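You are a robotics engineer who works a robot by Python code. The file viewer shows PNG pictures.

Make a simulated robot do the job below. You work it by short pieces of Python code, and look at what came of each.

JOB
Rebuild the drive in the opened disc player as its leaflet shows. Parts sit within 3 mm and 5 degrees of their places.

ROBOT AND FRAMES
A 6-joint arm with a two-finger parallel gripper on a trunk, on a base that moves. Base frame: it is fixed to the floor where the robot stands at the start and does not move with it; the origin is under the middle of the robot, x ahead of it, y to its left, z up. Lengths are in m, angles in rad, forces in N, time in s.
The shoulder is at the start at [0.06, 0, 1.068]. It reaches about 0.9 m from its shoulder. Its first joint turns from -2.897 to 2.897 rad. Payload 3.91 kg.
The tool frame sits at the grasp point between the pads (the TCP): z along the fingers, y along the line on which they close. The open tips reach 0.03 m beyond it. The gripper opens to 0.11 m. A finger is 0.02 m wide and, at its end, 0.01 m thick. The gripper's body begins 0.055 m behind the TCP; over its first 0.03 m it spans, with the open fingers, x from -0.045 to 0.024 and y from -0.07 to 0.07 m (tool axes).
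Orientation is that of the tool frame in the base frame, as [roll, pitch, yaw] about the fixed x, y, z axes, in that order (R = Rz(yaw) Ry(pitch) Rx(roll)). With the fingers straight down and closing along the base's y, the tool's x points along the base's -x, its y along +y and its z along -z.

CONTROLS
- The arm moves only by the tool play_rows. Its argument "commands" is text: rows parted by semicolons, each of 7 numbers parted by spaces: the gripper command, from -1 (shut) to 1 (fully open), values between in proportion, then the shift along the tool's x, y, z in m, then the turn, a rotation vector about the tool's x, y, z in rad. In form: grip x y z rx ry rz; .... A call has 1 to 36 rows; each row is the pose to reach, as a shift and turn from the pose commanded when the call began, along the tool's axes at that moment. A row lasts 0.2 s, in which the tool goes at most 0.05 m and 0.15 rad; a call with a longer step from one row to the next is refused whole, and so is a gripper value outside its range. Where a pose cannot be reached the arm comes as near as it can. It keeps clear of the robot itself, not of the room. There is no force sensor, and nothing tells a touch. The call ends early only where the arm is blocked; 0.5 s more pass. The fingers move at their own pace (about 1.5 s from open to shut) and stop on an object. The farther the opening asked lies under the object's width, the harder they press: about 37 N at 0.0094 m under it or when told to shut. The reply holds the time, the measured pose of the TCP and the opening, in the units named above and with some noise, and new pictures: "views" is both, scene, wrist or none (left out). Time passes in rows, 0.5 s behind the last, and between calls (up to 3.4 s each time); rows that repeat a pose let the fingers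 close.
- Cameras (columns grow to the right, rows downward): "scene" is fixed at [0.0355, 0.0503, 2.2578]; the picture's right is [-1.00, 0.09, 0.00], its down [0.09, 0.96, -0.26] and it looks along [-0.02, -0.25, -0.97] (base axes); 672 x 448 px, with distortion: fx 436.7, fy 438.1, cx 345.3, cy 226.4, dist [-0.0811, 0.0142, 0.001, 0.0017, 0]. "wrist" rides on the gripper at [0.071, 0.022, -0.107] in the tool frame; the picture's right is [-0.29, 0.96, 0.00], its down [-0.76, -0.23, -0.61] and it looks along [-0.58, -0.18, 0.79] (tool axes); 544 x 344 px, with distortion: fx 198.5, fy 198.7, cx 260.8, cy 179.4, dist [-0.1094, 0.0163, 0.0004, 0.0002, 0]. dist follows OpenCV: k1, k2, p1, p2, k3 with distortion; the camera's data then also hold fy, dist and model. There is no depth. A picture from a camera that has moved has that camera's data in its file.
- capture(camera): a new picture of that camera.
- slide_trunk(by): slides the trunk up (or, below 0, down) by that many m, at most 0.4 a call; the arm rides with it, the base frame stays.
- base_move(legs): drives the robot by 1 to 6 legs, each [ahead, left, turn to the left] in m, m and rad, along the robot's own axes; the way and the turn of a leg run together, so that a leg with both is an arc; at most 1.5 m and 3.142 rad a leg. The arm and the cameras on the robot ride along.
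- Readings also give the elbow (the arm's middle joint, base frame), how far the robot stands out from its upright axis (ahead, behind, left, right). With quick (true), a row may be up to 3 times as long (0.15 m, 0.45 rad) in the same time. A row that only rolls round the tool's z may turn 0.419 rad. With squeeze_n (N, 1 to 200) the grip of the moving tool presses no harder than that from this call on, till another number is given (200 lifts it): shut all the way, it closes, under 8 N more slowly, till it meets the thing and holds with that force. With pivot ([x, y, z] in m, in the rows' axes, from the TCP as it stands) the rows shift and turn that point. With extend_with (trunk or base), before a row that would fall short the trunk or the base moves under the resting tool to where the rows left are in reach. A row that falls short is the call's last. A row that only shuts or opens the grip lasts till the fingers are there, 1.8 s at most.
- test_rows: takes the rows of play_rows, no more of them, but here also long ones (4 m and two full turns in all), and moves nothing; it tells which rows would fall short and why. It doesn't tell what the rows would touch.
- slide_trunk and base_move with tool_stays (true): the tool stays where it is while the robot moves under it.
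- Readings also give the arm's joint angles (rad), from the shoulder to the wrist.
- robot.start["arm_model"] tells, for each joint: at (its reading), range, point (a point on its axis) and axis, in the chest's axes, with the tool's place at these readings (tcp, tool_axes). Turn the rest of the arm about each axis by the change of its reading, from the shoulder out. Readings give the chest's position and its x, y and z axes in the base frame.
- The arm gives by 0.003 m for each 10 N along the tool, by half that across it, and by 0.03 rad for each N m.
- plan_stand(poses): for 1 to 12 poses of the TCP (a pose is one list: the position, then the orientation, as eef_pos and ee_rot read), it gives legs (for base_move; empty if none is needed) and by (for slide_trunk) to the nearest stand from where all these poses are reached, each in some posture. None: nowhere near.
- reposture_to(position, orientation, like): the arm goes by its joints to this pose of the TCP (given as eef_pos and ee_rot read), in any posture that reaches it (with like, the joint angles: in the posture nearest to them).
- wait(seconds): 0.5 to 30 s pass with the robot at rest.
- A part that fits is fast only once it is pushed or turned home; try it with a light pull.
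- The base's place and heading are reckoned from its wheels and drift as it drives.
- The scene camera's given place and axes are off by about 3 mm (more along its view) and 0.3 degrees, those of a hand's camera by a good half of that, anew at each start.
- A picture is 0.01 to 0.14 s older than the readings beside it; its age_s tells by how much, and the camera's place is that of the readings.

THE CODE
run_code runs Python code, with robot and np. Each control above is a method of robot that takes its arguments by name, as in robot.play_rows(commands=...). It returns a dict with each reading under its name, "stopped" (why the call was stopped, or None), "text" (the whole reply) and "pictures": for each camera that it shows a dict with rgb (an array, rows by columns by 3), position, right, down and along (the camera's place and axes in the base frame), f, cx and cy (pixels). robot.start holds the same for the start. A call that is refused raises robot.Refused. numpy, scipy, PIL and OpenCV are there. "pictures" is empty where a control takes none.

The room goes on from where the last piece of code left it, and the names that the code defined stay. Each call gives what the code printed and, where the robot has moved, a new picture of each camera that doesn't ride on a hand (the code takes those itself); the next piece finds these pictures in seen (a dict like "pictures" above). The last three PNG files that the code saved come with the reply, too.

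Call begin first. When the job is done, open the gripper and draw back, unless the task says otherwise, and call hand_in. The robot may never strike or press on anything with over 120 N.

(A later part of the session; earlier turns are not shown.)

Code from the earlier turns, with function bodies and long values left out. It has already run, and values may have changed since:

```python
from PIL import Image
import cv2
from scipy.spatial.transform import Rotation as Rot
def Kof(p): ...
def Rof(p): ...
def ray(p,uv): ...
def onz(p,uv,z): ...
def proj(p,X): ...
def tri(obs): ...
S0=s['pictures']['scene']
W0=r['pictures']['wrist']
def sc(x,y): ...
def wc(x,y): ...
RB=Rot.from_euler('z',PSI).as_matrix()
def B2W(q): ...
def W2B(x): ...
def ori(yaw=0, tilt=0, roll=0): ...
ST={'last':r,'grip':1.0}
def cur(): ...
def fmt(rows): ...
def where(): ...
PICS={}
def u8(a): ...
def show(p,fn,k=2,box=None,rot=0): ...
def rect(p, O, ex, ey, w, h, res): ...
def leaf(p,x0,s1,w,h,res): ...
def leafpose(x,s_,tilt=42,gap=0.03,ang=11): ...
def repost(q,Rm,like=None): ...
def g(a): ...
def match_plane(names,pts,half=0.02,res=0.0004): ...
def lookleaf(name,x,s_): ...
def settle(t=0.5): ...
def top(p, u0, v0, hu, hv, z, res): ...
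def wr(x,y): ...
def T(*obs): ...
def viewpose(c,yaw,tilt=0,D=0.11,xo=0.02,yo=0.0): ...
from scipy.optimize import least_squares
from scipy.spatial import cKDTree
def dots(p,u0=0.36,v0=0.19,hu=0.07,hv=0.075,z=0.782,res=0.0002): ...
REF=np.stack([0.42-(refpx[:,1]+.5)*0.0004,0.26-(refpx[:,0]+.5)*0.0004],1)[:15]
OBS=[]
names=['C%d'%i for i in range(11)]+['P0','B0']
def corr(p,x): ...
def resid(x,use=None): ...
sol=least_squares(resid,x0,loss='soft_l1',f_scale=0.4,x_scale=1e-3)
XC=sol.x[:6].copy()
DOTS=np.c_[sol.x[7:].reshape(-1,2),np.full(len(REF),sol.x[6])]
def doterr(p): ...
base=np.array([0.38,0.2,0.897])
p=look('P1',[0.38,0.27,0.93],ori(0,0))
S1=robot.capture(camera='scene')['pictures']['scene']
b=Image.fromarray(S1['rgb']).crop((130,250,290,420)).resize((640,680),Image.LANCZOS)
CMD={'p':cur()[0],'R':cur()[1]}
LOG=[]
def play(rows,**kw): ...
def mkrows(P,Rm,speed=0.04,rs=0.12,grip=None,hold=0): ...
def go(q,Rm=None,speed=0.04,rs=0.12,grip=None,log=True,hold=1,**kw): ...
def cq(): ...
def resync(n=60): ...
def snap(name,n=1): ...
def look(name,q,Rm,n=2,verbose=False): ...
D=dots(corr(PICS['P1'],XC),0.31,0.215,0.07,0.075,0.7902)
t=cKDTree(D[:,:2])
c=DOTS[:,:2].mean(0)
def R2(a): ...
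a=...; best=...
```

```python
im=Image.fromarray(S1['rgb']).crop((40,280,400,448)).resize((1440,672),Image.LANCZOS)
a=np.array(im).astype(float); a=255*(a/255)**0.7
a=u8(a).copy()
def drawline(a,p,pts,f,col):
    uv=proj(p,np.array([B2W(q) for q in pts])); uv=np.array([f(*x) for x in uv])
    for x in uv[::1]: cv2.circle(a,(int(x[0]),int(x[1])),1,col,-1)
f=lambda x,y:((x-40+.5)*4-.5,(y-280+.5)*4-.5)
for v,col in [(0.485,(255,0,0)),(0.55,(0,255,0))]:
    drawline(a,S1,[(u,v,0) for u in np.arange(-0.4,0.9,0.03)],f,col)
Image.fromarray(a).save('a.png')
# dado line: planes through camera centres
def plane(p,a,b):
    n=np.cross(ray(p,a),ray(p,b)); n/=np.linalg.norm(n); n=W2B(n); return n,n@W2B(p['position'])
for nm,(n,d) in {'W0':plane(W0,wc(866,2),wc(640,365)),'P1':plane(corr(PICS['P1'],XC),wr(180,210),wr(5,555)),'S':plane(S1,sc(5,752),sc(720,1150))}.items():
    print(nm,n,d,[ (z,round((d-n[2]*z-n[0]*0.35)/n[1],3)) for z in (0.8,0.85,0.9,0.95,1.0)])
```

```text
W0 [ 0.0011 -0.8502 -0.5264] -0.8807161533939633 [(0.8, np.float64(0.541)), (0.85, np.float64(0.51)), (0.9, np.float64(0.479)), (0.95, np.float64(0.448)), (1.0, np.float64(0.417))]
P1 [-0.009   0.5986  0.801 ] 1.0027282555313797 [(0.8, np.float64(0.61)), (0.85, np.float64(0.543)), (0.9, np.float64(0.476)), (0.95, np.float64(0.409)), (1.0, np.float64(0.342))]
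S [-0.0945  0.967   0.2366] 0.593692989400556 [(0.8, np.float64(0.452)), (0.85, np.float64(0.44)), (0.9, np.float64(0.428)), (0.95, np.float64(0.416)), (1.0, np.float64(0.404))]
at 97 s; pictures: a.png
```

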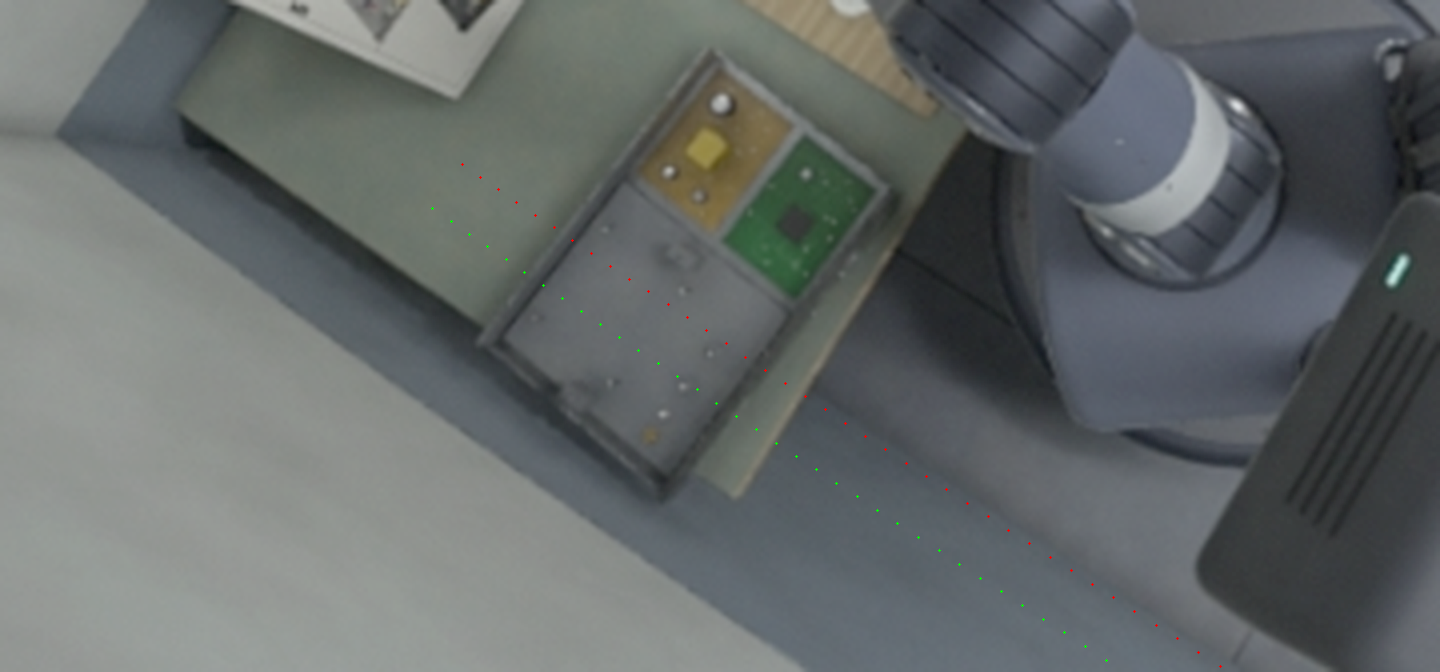

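```python
go([0.34,0.18,0.95],ori(0,0))
cG=np.array([0.31,0.225,0.79])
views=[(0,0,0.115,(0,0)),(0,0,0.115,(0.01,0)),(0,0,0.115,(0.01,0.02)),(0,0,0.14,(0.03,0.05)),(0,0,0.10,(0.0,0.0)),(-45,0,0.115,(0,0)),(-90,0,0.115,(0,0)),(-45,0,0.13,(0.02,0.02)),(0,-20,0.14,(0,0)),(45,0,0.115,(0,0)),(90,0,0.115,(0,0)),(90,0,0.115,(0.02,0.03)),(135,0,0.115,(0,0)),(180,0,0.115,(0,0)),(150,20,0.13,(0,0)),(90,20,0.13,(0,0)),(60,-20,0.14,(0,0)),(0,0,0.115,(0,0))]
for i,(yaw,tilt,D,o) in enumerate(views):
    q,Rm=viewpose(cG+[*o,0],yaw,tilt,D); look('D%d'%i,q,Rm,1)
resync()
for l in LOG: print(((W2B(l[2]-l[0]))*1e3).round(1),(W2B(Rot.from_matrix(l[3]@l[1].T).as_rotvec())*1e3).round(1))
```

```text
resync rot [-0.0013  0.0026 -0.0012] shift here [-0.0011  0.0022 -0.0009] n 19
[ 1.  -1.9  0.8] [-1.  -2.3  0.9]
[-0.7 -0.1  1. ] [ 2.  -2.3 -1.1]
[-0.2  0.1  0.3] [ 4.2 -0.3  2.9]
[-0.5  0.8 -0.3] [ 2.  -0.3 -1.1]
[ 0.9 -0.4 -0.6] [1.  0.7 1.9]
[-0.5 -1.1 -0.5] [ 4.2 -3.3  0.9]
[-0.  -0.9 -0.3] [ 0.7  1.9 -1.7]
[0.5 1.1 0.6] [-0.4  5.3  2.7]
[ 0.7  0.  -0.4] [0.  2.6 0.3]
[-1.  -0.4 -1.3] [-2.7 -0.4  0.8]
[ 1.1 -0.1 -0.2] [-0.7 -1.7 -2.3]
[-1.2  0.2  1.3] [-0.4  0.3  3.3]
[-1.  -0.2 -0.4] [-2.4  2.3  2.3]
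[0.  0.5 1.4] [0.7 0.5 0.9]
[ 0.2  1.1 -1. ] [-4.  -0.3  0.5]
[0.4 0.  0. ] [-1.7 -0.1 -1.3]
[ 0.7 -0.2 -0.2] [-3.5 -0.7 -4.5]
[-0.   0.2 -0.2] [-2.1 -1.4 -2.2]
[-0.4  1.2  0. ] [ 4.2 -0.3 -3.1]
at 136 s; pictures: scene
```

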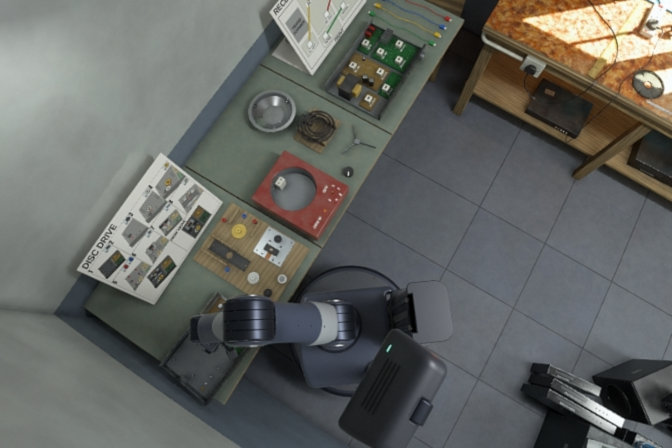

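```python
RC_nom=Rof({'right':[-0.2894,0.9572,0],'down':[-0.7596,-0.2293,-0.6086],'along':[-0.5825,-0.1765,0.7934]})
allp=[p for n,p in PICS.items() if n[0] in 'CDPB']
RC_nom=Rot.from_matrix([p['R'].T@Rof(p) for p in allp]).mean().as_matrix(); CAMn=np.mean([p['R'].T@(p['position']-p['tcp']) for p in allp],0)
print(CAMn,RC_nom.T)
def mk(p,pos,R):
    q=dict(p); q['position']=pos; q['right'],q['down'],q['along']=R.T; return q
def camfrom(p,P,R,x): return corr(mk(p,P+R@CAMn,R@RC_nom),x)
Dn=['D%d'%i for i in range(len(views))]
# collect dots on both boards
cand=[]
for n in Dn:
    p=PICS[n]; c=camfrom(p,p['cp'],p['cR'],XC); D=dots(c,0.355,0.22,0.10,0.065,0.7902)
    dd,ii=cKDTree(D[:,:2]).query(DOTS[:,:2]+[-0.043,0.026]); ok=dd<0.004
    m=np.median((D[ii,:2]-DOTS[:,:2]-[-0.043,0.026])[ok],0)
    cand+= [(n,d[:2]-m,proj(c,B2W(d))[0]) for d in D]
pts=np.array([c[1] for c in cand]); t=cKDTree(pts); used=np.zeros(len(pts),bool); REF2=[];OBS2=[]
for i in np.argsort([-len(t.query_ball_point(q,0.0006)) for q in pts]):
    nb=[k for k in t.query_ball_point(pts[i],0.0009) if not used[k]]
    if len(nb)>=9 and pts[nb].std(0).max()<0.0004:
        used[nb]=True; OBS2+=[(cand[k][0],len(REF2),cand[k][2]) for k in nb]; REF2.append(pts[nb].mean(0))
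REF2=np.array(REF2); print(len(REF2),len(OBS2))
def fit(mode):
    def cams(x):
        out={}
        for n in Dn:
            p=PICS[n]
            out[n]={'cmd':lambda:camfrom(p,p['cp'],p['cR'],x),'tcp':lambda:camfrom(p,p['tcp'],p['R'],x),'cam':lambda:corr(p,x),
                    'mix':lambda:camfrom(p,p['cp'],Rof(p)@RC_nom.T,x)}[mode]()
        return out
    idx={n:[(k,uv) for nn,k,uv in OBS2 if nn==n] for n in Dn}
    def res(x,split=False):
        P=cams(x); X=np.c_[x[7:].reshape(-1,2),np.full(len(REF2),x[6])]@RB.T
        e=[proj(P[n],X[[k for k,_ in idx[n]]])-np.array([uv for _,uv in idx[n]]) for n in Dn]
        if split: return e
        return np.concatenate([a.ravel() for a in e]+[x[:3]/0.002*1,x[3:6]/0.004*1])
    s_=least_squares(res,np.r_[XC,0.79,REF2.ravel()],x_scale=1e-3)
    e=res(s_.x,True); print(mode,s_.x[:7],'rms',np.concatenate(e).std()); print(np.array([a.mean(0) for a in e]).T.round(2))
    return s_.x
F={m:fit(m) for m in ['cmd','tcp','cam','mix']}
```

```text
[ 0.0711  0.022  -0.1077] [[-0.2909  0.9568 -0.0003]
 [-0.7595 -0.2311 -0.6081]
 [-0.5819 -0.1766  0.7939]]
27 433
cmd [-0.0014 -0.0009 -0.0002  0.0009 -0.001   0.0005  0.7906] rms 0.38483035006293675
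[[-0.41  0.03  0.44  0.48  0.23 -0.4  -0.43 -0.13 -0.17 -0.47 -0.15  0.37 -0.04  0.23  0.1  -0.24  0.07  0.56]
 [-0.49 -0.24 -0.05  0.17  0.85  0.47 -0.21  0.03 -0.14  0.51 -0.28 -0.48  0.71 -0.23 -0.41  0.25 -0.12 -0.31]]
tcp [-0.0009 -0.0005 -0.0003  0.0016 -0.0042  0.0039  0.7898] rms 0.46582142964403384
[[-0.25 -0.27  0.12 -0.08  0.84  0.14 -0.12 -0.33  0.61  0.45 -1.05 -0.53  0.17  0.59 -0.04  0.6   0.26 -1.05]
 [-0.43 -0.28  0.56 -0.6   0.37 -0.39  0.23 -0.13  0.36 -0.18 -0.1   0.61 -0.19 -0.16 -0.04  0.28 -0.18  0.22]]
cam [-0.0008 -0.0022 -0.0005 -0.0039  0.0028 -0.0059  0.7886] rms 0.5297415269158389
[[ 0.   -0.28  0.98  0.   -0.26 -0.51 -0.12  0.4  -0.19  1.1  -0.14  0.13 -0.13 -0.62  0.08 -0.26 -0.55  0.33]
 [-0.31 -0.07  0.83 -0.38 -1.16  0.75 -0.31  0.83  0.38 -0.31  0.23 -0.35  0.25 -0.26  0.52 -0.74 -0.5   0.74]]
mix [-0.0018 -0.0011 -0.0003  0.0001  0.0004  0.0012  0.7898] rms 0.3291011185412453
[[-0.53 -0.28  0.34  0.17 -0.02 -0.26  0.14  0.22 -0.09 -0.02 -0.05  0.61 -0.05 -0.37  0.03 -0.15  0.2   0.15]
 [-0.61 -0.31 -0.1   0.19  0.78  0.49 -0.32  0.29 -0.05  0.18 -0.29 -0.16  0.46 -0.19 -0.28  0.3  -0.08 -0.18]]
at 136 s; pictures: none, as the robot has not moved
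```

```python
def fused(p):
    Rs=[p['R'],Rof(p)@RC_nom.T]; wR=[1/1.3**2,1/1.3**2]
    if 'cR' in p: Rs.append(p['cR']); wR.append(1/2.0**2)
    R=Rot.from_matrix(Rs).mean(weights=wR).as_matrix()
    Ps=[p['tcp'],p['position']-R@CAMn]; wP=[1/.7**2,1/.8**2]
    if 'cp' in p: Ps.append(p['cp']); wP.append(1/.35**2)
    return np.average(Ps,0,wP),R,1e-3/np.sqrt(sum(wP)),1e-3/np.sqrt(sum(wR))
FU={n:fused(PICS[n]) for n in Dn}
idx={n:(np.array([k for nn,k,uv in OBS2 if nn==n]),np.array([uv for nn,k,uv in OBS2 if nn==n])) for n in Dn}
nP=len(REF2)
def resBA(x):
    X=np.c_[x[7:7+2*nP].reshape(-1,2),np.full(nP,x[6])]@RB.T; d=x[7+2*nP:].reshape(-1,6); out=[x[:3]/0.0018,x[3:6]/0.003]
    for n,dd in zip(Dn,d):
        P,R,sp,sr=FU[n]; c=camfrom(PICS[n],P+dd[:3],Rot.from_rotvec(dd[3:]).as_matrix()@R,x)
        out+=[((proj(c,X[idx[n][0]])-idx[n][1])/0.1).ravel(),dd[:3]/sp,dd[3:]/sr]
    return np.concatenate(out)
s_=least_squares(resBA,np.r_[F['mix'],np.zeros(6*len(Dn))],x_scale=1e-3,loss='soft_l1',f_scale=2)
cov=np.linalg.inv(s_.jac.T@s_.jac); print(s_.x[:7],np.sqrt(np.diag(cov))[:7],np.sqrt(np.mean(s_.fun**2)))
XC=s_.x[:6].copy(); DOT2=np.c_[s_.x[7:7+2*nP].reshape(-1,2),np.full(nP,s_.x[6])]; dv=s_.x[7+2*nP:].reshape(-1,6); print(dv.std(0)*1e3)
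CV={}
for n,dd in zip(Dn,dv):
    P,R,_,_=FU[n]; CV[n]=camfrom(PICS[n],P+dd[:3],Rot.from_rotvec(dd[3:]).as_matrix()@R,XC)
def C(n):
    p=PICS[n] if isinstance(n,str) else n
    P,R,_,_=fused(p); c=camfrom(p,P,R,XC); c['P']=P; c['Rt']=R; return c
def vcam(c,q,half=0.02,N=320,gam=1.0,up=(0,0,1)):
    # virtual upright camera looking at bench point q; returns image and a function pixel->original pixel
    o=np.array(c['position']); a=B2W(q)-o; D=np.linalg.norm(a); a/=D
    rt=np.cross(a,B2W(up)); rt/=np.linalg.norm(rt); dn=np.cross(a,rt)
    t=(np.arange(N)+.5-N/2)*2*half/N; X,Y=np.meshgrid(t,t); Q=B2W(q)+X[...,None]*rt+Y[...,None]*dn
    uv=proj(c,Q.reshape(-1,3)).reshape(N,N,2).astype(np.float32)
    im=cv2.remap(np.asarray(c['rgb'],np.float32),uv[...,0],uv[...,1],cv2.INTER_CUBIC)
    im=255*np.clip(im/255,0,1)**gam
    def fw(Qb):
        d=np.atleast_2d(Qb)@RB.T-o; d=d/(d@a)[:,None]*D; return np.stack([d@rt,d@dn],1)*N/(2*half)+N/2-.5
    def bw(x,y): return proj(c,B2W(q)+((x+.5-N/2)*rt+(y+.5-N/2)*dn)*2*half/N)[0]
    return u8(im).copy(),fw,bw
def grid(ims,k):
    ims=list(ims)
    while len(ims)%k: ims.append(ims[0]*0)
    return Image.fromarray(np.vstack([np.hstack(ims[i:i+k]) for i in range(0,len(ims),k)]))
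grid([vcam(CV[n],[0.362,0.292,0.82],0.035,320,0.7)[0] for n in ['D0','D3','D5','D6','D8','D9','D10','D11','D12','D13','D15','D16']],4).save('a.png')
```

```text
[-0.0014 -0.0017 -0.0003 -0.0021 -0.0006  0.0006  0.7898] [0.0002 0.0005 0.0008 0.0006 0.0014 0.0016 0.0005] 0.8202469129851225
[0.2772 0.1817 0.1619 0.2515 0.269  0.8371]
at 136 s; pictures: a.png
```

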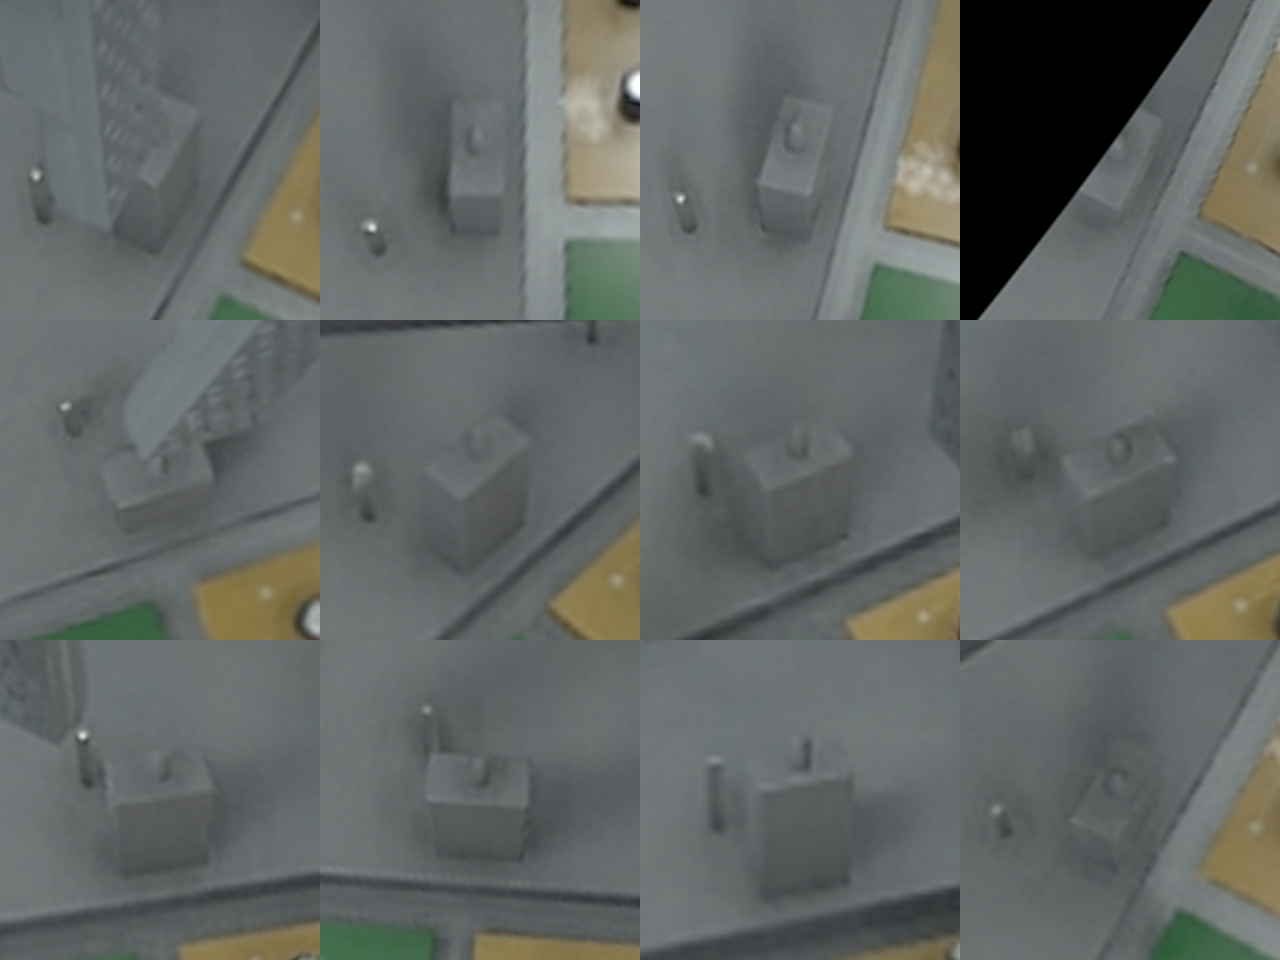

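```python
def TV(q,half,N,obs,cams=None):
    cams=cams or CV
    o=[(cams[n],vcam(cams[n],q,half,N)[2](x%N,y%N)) for n,x,y in obs]
    X,e=tri(o); return W2B(X),np.abs(e).max().round(2)
q=[0.362,0.292,0.82]
print('FR top',TV(q,.035,320,[('D3',503,197),('D12',113,800),('D13',425,803),('D15',755,785),('D9',462,497)]))
print('RR top',TV(q,.035,320,[('D3',503,100),('D12',213,792),('D13',528,806),('D15',851,775),('D9',529,441)]))
print('FL top',TV(q,.035,320,[('D3',449,197),('D13',430,755),('D9',426,469)]))
print('FR bot',TV(q,.035,320,[('D3',500,234),('D12',120,873),('D13',432,857),('D15',760,895),('D9',466,571)]))
print('peg',TV(q,.035,320,[('D3',474,133),('D12',157,757),('D13',479,765),('D15',803,740),('D10',797,430)]))
print('pin top',TV(q,.035,320,[('D3',370,228),('D12',83,736),('D13',427,710),('D15',715,762),('D0',37,175),('D5',680,198)]))
print('pin bot',TV(q,.035,320,[('D3',379,249),('D12',89,781),('D15',716,828),('D0',44,217),('D5',690,228)]))
go([0.36,0.2,0.93],ori(0,0))
def grip(w,**kw):
    g=2*w/0.11-1 if w>0 else -1
    r=play([[g,0,0,0,0,0,0]],**kw); settle(); return ST['last']['gripper_width']
ims=[]
for w in [0.11,0.05,0.02,0]:
    print(w,grip(w)); p=snap('F%d'%(w*1000),3); c=C(p)
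    im=cv2.resize(u8(p['rgb']),None,fx=5,fy=5,interpolation=cv2.INTER_CUBIC); im=u8(255*(im/255)**0.7).copy()
    h=ST['last']['gripper_width']/2
    for sy in (-1,1):
        for a in [(0.01,h,0.03),(-0.01,h,0.03),(0.01,h+0.01,0.03),(0.01,h,0.0)]:
            uv=proj(c,c['P']+c['Rt']@np.array([a[0],sy*a[1],a[2]]))[0]; cv2.circle(im,tuple(int(v) for v in (uv+.5)*5),3,(255,0,0),-1)
    ims.append(im[500:1150,800:2000][::-1,::-1])
grid(ims,2).resize((1800,975)).save('a.png')
```

```text
FR top (array([0.3505, 0.2876, 0.8302]), np.float64(0.8))
RR top (array([0.372 , 0.2863, 0.8283]), np.float64(0.45))
FL top (array([0.3517, 0.2988, 0.8284]), np.float64(0.48))
FR bot (array([0.351 , 0.2875, 0.799 ]), np.float64(0.86))
peg (array([0.3622, 0.2929, 0.8356]), np.float64(0.66))
pin top (array([0.3501, 0.3167, 0.8156]), np.float64(0.6))
pin bot (array([0.3501, 0.3167, 0.7956]), np.float64(0.44))
0.11 0.11
0.05 0.0505
0.02 0.02
0 0.0004
at 142 s; pictures: scene, a.png
```

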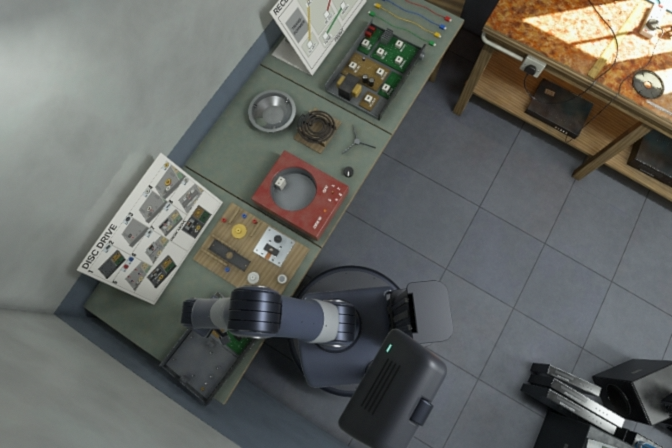

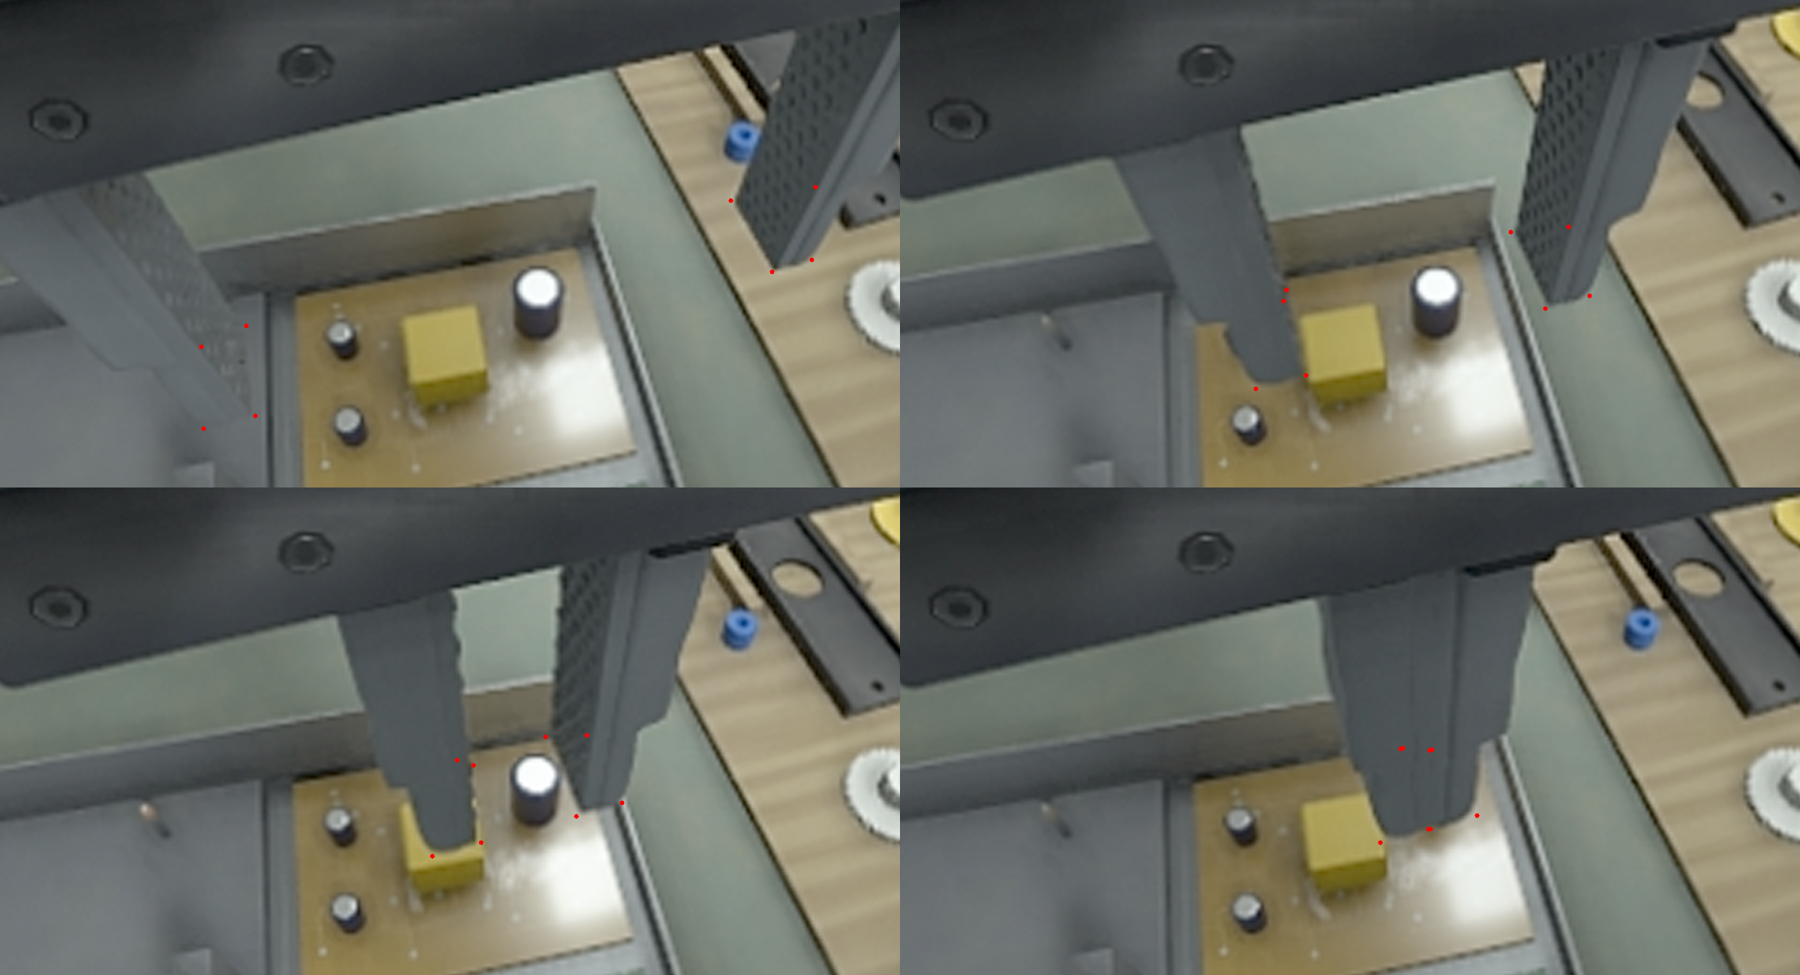

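```python
def locate(c,guess,rng=0.004,zd=None,verbose=True):
    # player shift (du,dv,rot about PC) against the DOT2 map
    Q=pmap(DOT2,guess); cc=Q.mean(0)
    D=dots(c,cc[0],cc[1],0.11,0.07,DOT2[0,2]); t=cKDTree(D[:,:2]); best=(0,None)
    for a in np.radians(np.arange(-2,2.1,0.5)):
      for du in np.arange(-rng,rng+1e-6,.0005):
        for dv in np.arange(-rng,rng+1e-6,.0005):
            g_=np.array(guess)+[du,dv,a]; dd,ii=t.query(pmap(DOT2,g_)[:,:2]); sc_=np.exp(-(dd/.0008)**2).sum()
            if sc_>best[0]: best=(sc_,g_,dd,ii)
    ok=best[2]<0.001
    s_=least_squares(lambda g_:(pmap(DOT2[ok],g_)[:,:2]-D[best[3][ok],:2]).ravel()*1e3,best[1],loss='soft_l1',f_scale=0.2,x_scale=1e-3)
    if verbose: print('player',s_.x[:2],'deg %.2f'%np.degrees(s_.x[2]),'n',ok.sum(),'rms mm %.2f'%s_.fun.std())
    return s_.x
PC=np.array([0.362,0.293])
def pmap(X,g_):
    X=np.array(X,float).copy(); X[...,:2]=(X[...,:2]-PC)@R2(g_[2]).T+PC+np.array(g_[:2]); return X
grip(0.024)
Rp=ori(-4.7,0)
p=look('g0',[0.362,0.293,0.885],Rp); G0=locate(C(p),[0,0,0])
p=look('g1',[0.362+G0[0],0.293+G0[1],0.868],Rp); 
show(p,'a.png',3,box=(120,0,480,230),rot=180)
```

```text
player [ 0.0006 -0.0001] deg -0.03 n 25 rms mm 0.14
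at 146 s; pictures: scene, a.png
```

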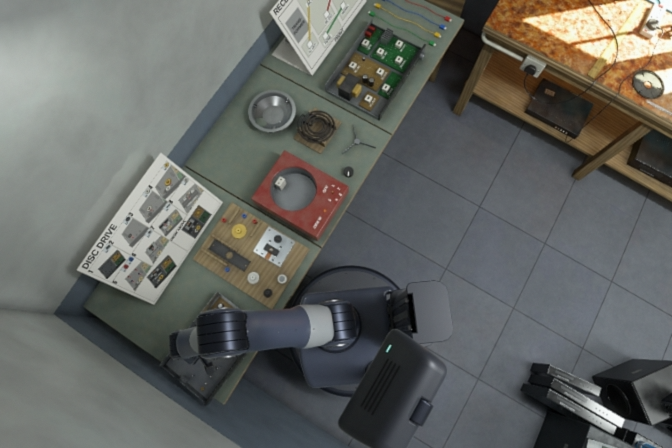

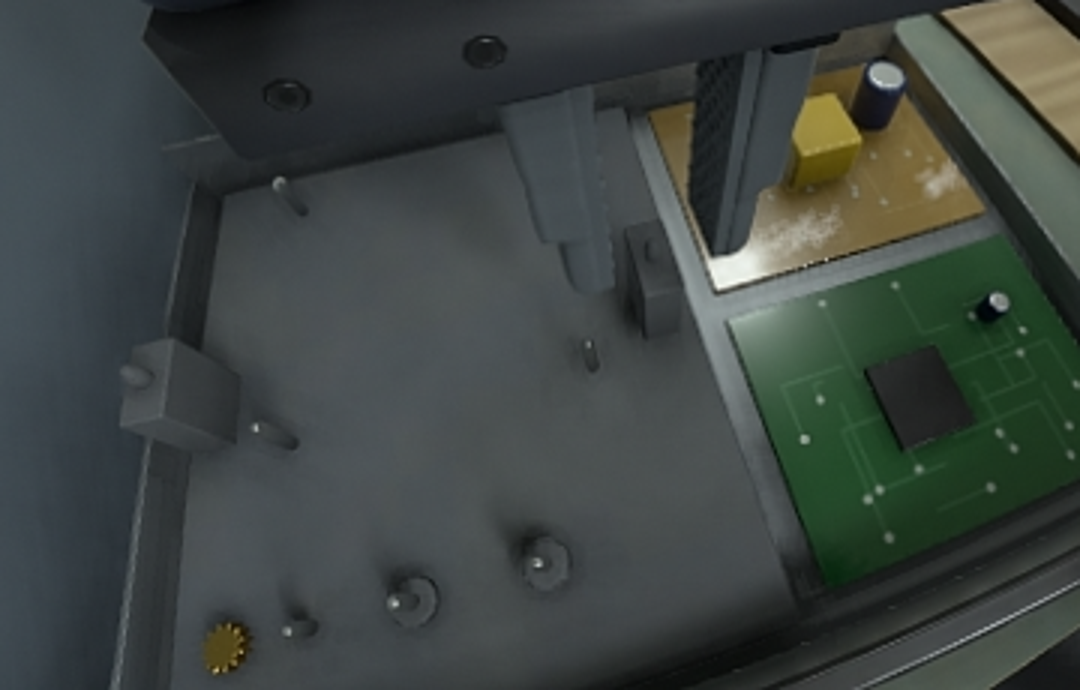

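```python
go([0.362,0.293,0.8495],Rp,speed=0.006)
print('w',grip(0,squeeze_n=25)); p=snap('g2'); G=locate(C(p),[0,0,0]); where()
d=np.array([0.015,-0.028,0]); d/=np.linalg.norm(d)
q0=cq()
go(q0+d*0.004,Rp,speed=0.001,log=False); settle(); p=snap('g3'); where()
c=camfrom(p,p['tcp'],p['R'],XC); G=locate(c,[0.001,-0.002,0]); c=corr(p,XC); G=locate(c,[0.001,-0.002,0])
show(p,'a.png',2,rot=180)
```

```text
w 0.012
player [-0.0003  0.001 ] deg 0.09 n 24 rms mm 0.11
tcp [0.3623 0.2951 0.8499] zax [-0.0001 -0.0006 -1.    ] yaw -4.94 w 0.012 j [-0.058, 0.782, 0.0, 1.742, 0.0, 0.616, 0.773] t 148.9
tcp [0.3632 0.2915 0.8484] zax [-0.0025  0.0058 -1.    ] yaw -5.00 w 0.012 j [-0.052, 0.782, 0.0, 1.744, 0.009, 0.614, 0.761] t 150.7
player [0.0006 0.0001] deg 0.06 n 24 rms mm 0.38
player [-0.0005  0.0006] deg 0.06 n 24 rms mm 0.21
at 151 s; pictures: scene, a.png
```

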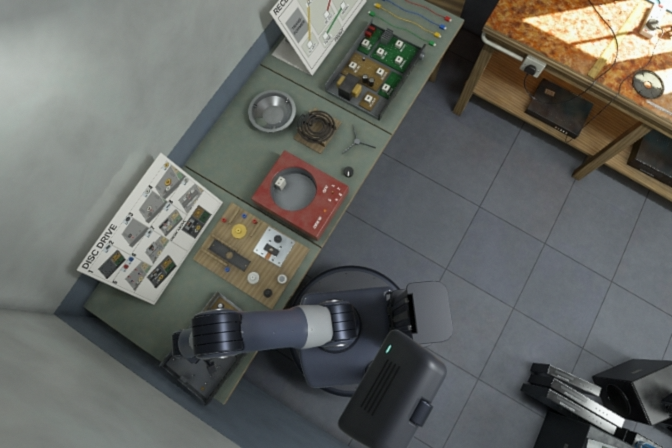

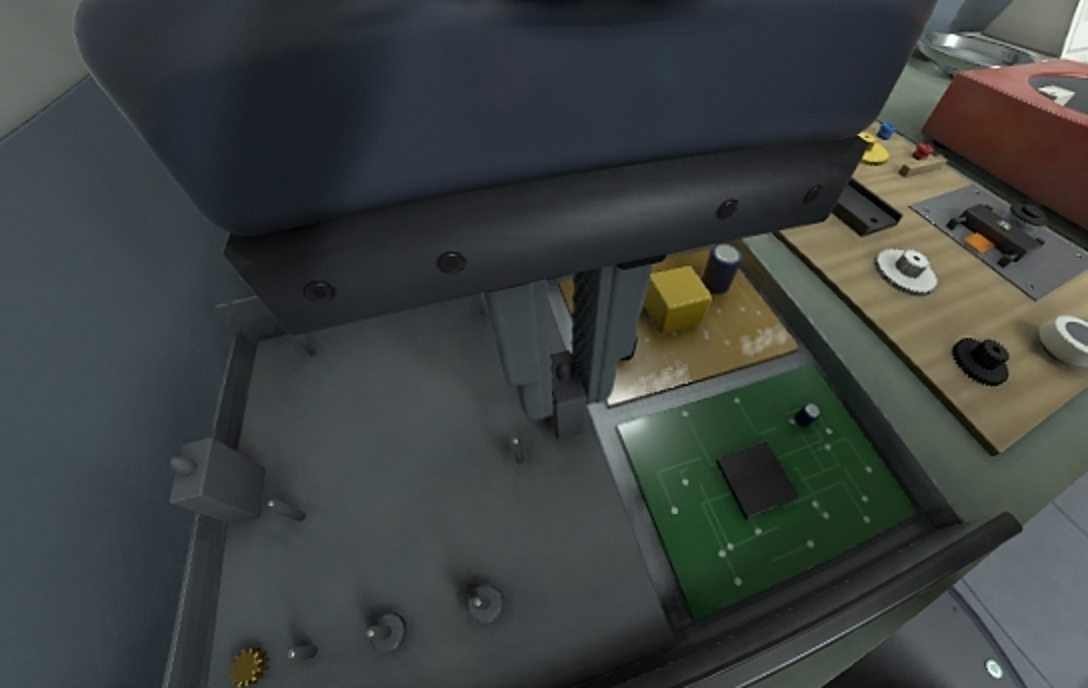

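```python
go(q0+d*0.007,Rp,speed=0.001,log=False); settle(); p=snap('g4'); where(); print(cq())
c=camfrom(p,p['tcp'],p['R'],XC); G=locate(c,[0.001,-0.002,0]); c=corr(p,XC); G=locate(c,[0.001,-0.002,0])
```

```text
tcp [0.3633 0.2892 0.8477] zax [-0.0026  0.0048 -1.    ] yaw -4.89 w 0.012 j [-0.045, 0.78, 0.0, 1.747, 0.009, 0.614, 0.752] t 152.3
[0.3653 0.2868 0.8495]
player [ 0.0007 -0.0019] deg 0.18 n 20 rms mm 0.43
player [ 0.0017 -0.0029] deg 0.17 n 25 rms mm 0.12
at 152 s; pictures: scene
```

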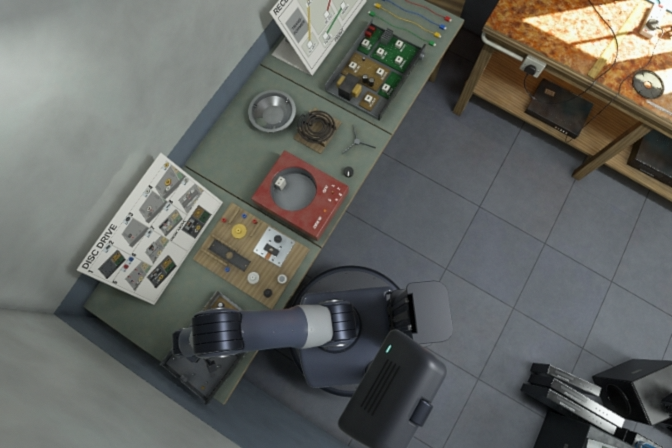

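```python
go(q0+d*0.036,Rp,speed=0.002,log=False); settle(); where()
go(q0+d*0.033,Rp,speed=0.002,log=False); settle(); where()
print(grip(0.024)); q=cq()
go(q+[0,0,0.04],Rp,speed=0.01); settle(); p=snap('g5'); where()
G=locate(C(p),[0.015,-0.028,0]); show(p,'a.png',2,rot=180)
```

```text
tcp [0.3788 0.2642 0.8512] zax [-0.0029  0.0018 -1.    ] yaw -4.77 w 0.012 j [0.028, 0.775, 0.0, 1.759, 0.009, 0.609, 0.677] t 156.2
tcp [0.3788 0.2643 0.8512] zax [-0.0029  0.0008 -1.    ] yaw -4.77 w 0.012 j [0.026, 0.775, 0.0, 1.759, 0.005, 0.609, 0.682] t 157.4
0.0239
tcp [0.377  0.2645 0.8893] zax [-0.005  -0.0002 -1.    ] yaw -4.94 w 0.0239 j [0.023, 0.677, 0.0, 1.754, 0.003, 0.71, 0.688] t 160.3
player [ 0.0157 -0.0295] deg 0.29 n 25 rms mm 0.14
at 160 s; pictures: scene, a.png
```

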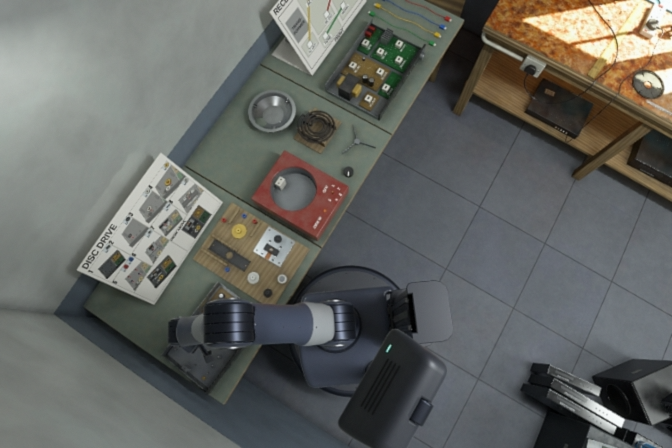

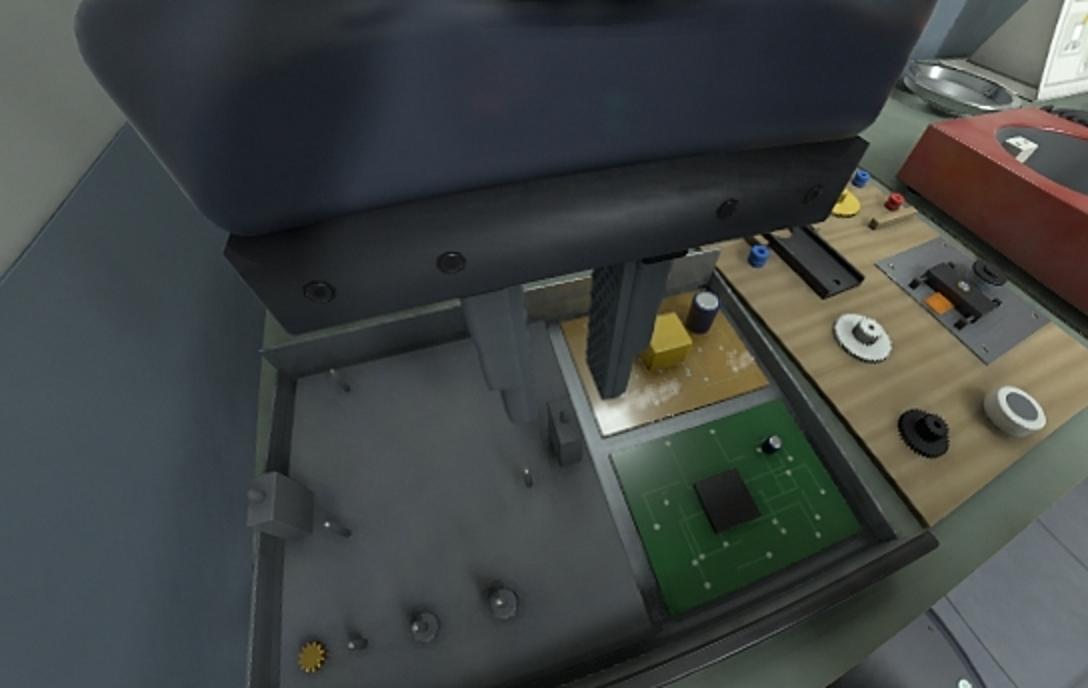

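```python
GP=G.copy()
grip(0.11,squeeze_n=200)
go([0.36,0.28,0.90],ori(0,0))
V=[([0.335,0.30,0.878],0,0),([0.35,0.34,0.878],0,0),([0.41,0.32,0.878],0,0),([0.46,0.31,0.878],0,0),([0.40,0.28,0.878],-45,0),([0.33,0.29,0.878],-45,0),([0.33,0.28,0.878],-90,0),([0.39,0.28,0.878],-90,0),
   ([0.35,0.31,0.878],45,0),([0.33,0.33,0.878],90,0),([0.40,0.33,0.878],90,0),([0.35,0.28,0.885],90,25),([0.37,0.32,0.878],135,0),([0.36,0.32,0.878],180,0),([0.30,0.33,0.878],180,0),([0.35,0.32,0.885],180,25)]
for i,(q,yaw,tilt) in enumerate(V): look('E%d'%i,q,ori(yaw,tilt),3)
go([0.36,0.25,0.92],ori(90,0)); go([0.36,0.2,0.92],ori(0,0))
En=['E%d'%i for i in range(len(V))]
for n in En: CV[n]=C(n)
grid([u8(255*(np.clip(top(CV[n],0.365,0.335,0.085,0.085,0.796,0.0005),0,255)/255)**0.7) for n in En],4).save('a.png')
```

```text
at 202 s; pictures: scene, a.png
```

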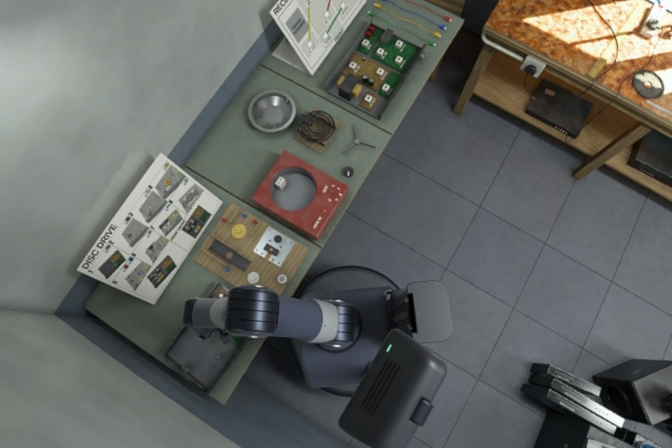

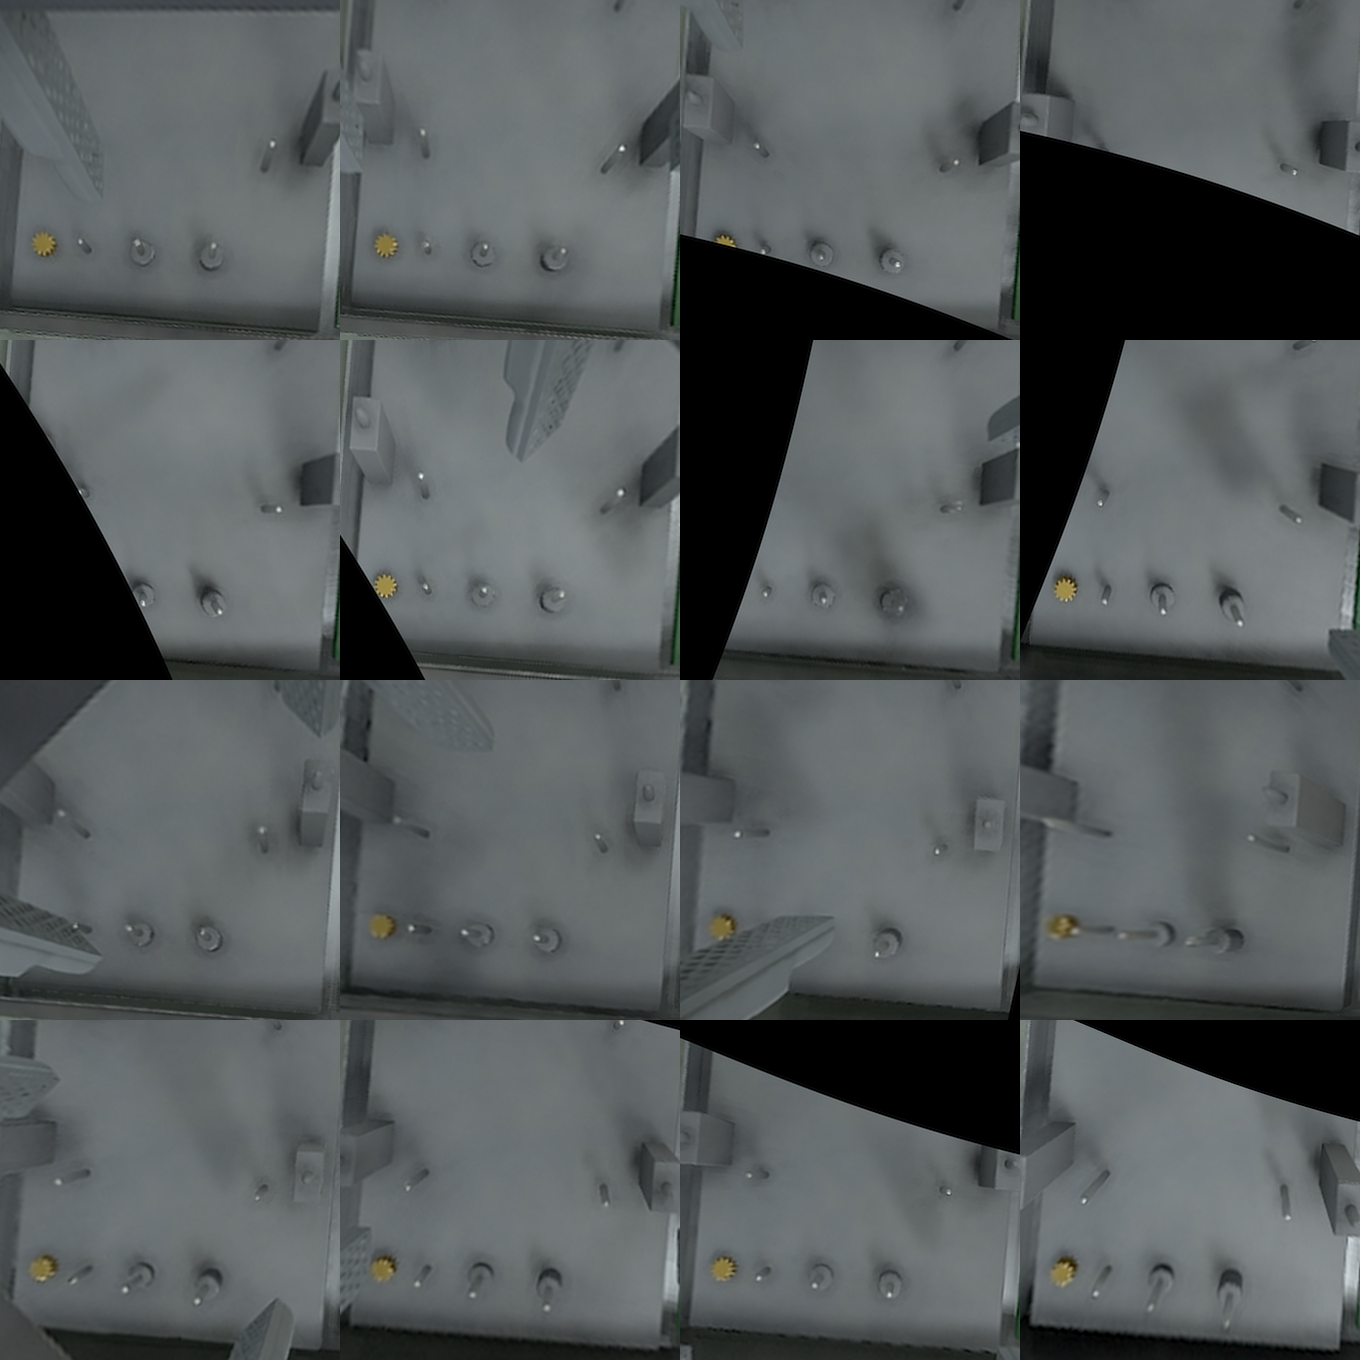

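```python
def stretch(im,lo=1,hi=99.7):
    a,b=np.percentile(im,[lo,hi]); return u8((im.astype(float)-a)/(b-a)*255).copy()
PIN={'g1':[0.326,0.3765,0.812],'g2':[0.3235,0.3485,0.815],'g3':[0.321,0.3145,0.82],'FL':[0.373,0.377,0.816],'FR':[0.3655,0.2875,0.816],'RR':[0.447,0.281,0.816],'RL':[0.4545,0.3705,0.816]}
def visible(c,q,m=8):
    uv=proj(c,B2W(q))[0]; return m<uv[0]<544-m and m<uv[1]<200
def tiles(q,names,half=0.016,N=240,draw=None,cams=None):
    ims=[]
    for n in names:
        c=(cams or CV)[n]; im,fw,bw=vcam(c,q,half,N); im=stretch(im)
        if draw: draw(im,fw)
        cv2.putText(im,n,(3,14),0,0.5,(255,255,0),1); ims.append(im)
    return ims
def circ(im,fw,c,r,col=(255,0,0),n=24):
    a=np.arange(n)*2*np.pi/n
    for x in fw(np.array(c)+r*np.stack([np.cos(a),np.sin(a),0*a],1)): cv2.circle(im,(int(round(x[0]*16)),int(round(x[1]*16))),10,col,-1,cv2.LINE_AA,4)
ims=[]
for k in ['g1','g2','g3']:
    ims+=tiles([*PIN[k][:2],0.805],['E0','E7','E9','E11','E12','E15'])
ims+=tiles([0.328,0.398,0.80],['E0','E7','E9','E11','E12','E15'])
grid(ims,6).save('a.png')
```

```text
at 202 s; pictures: a.png
```

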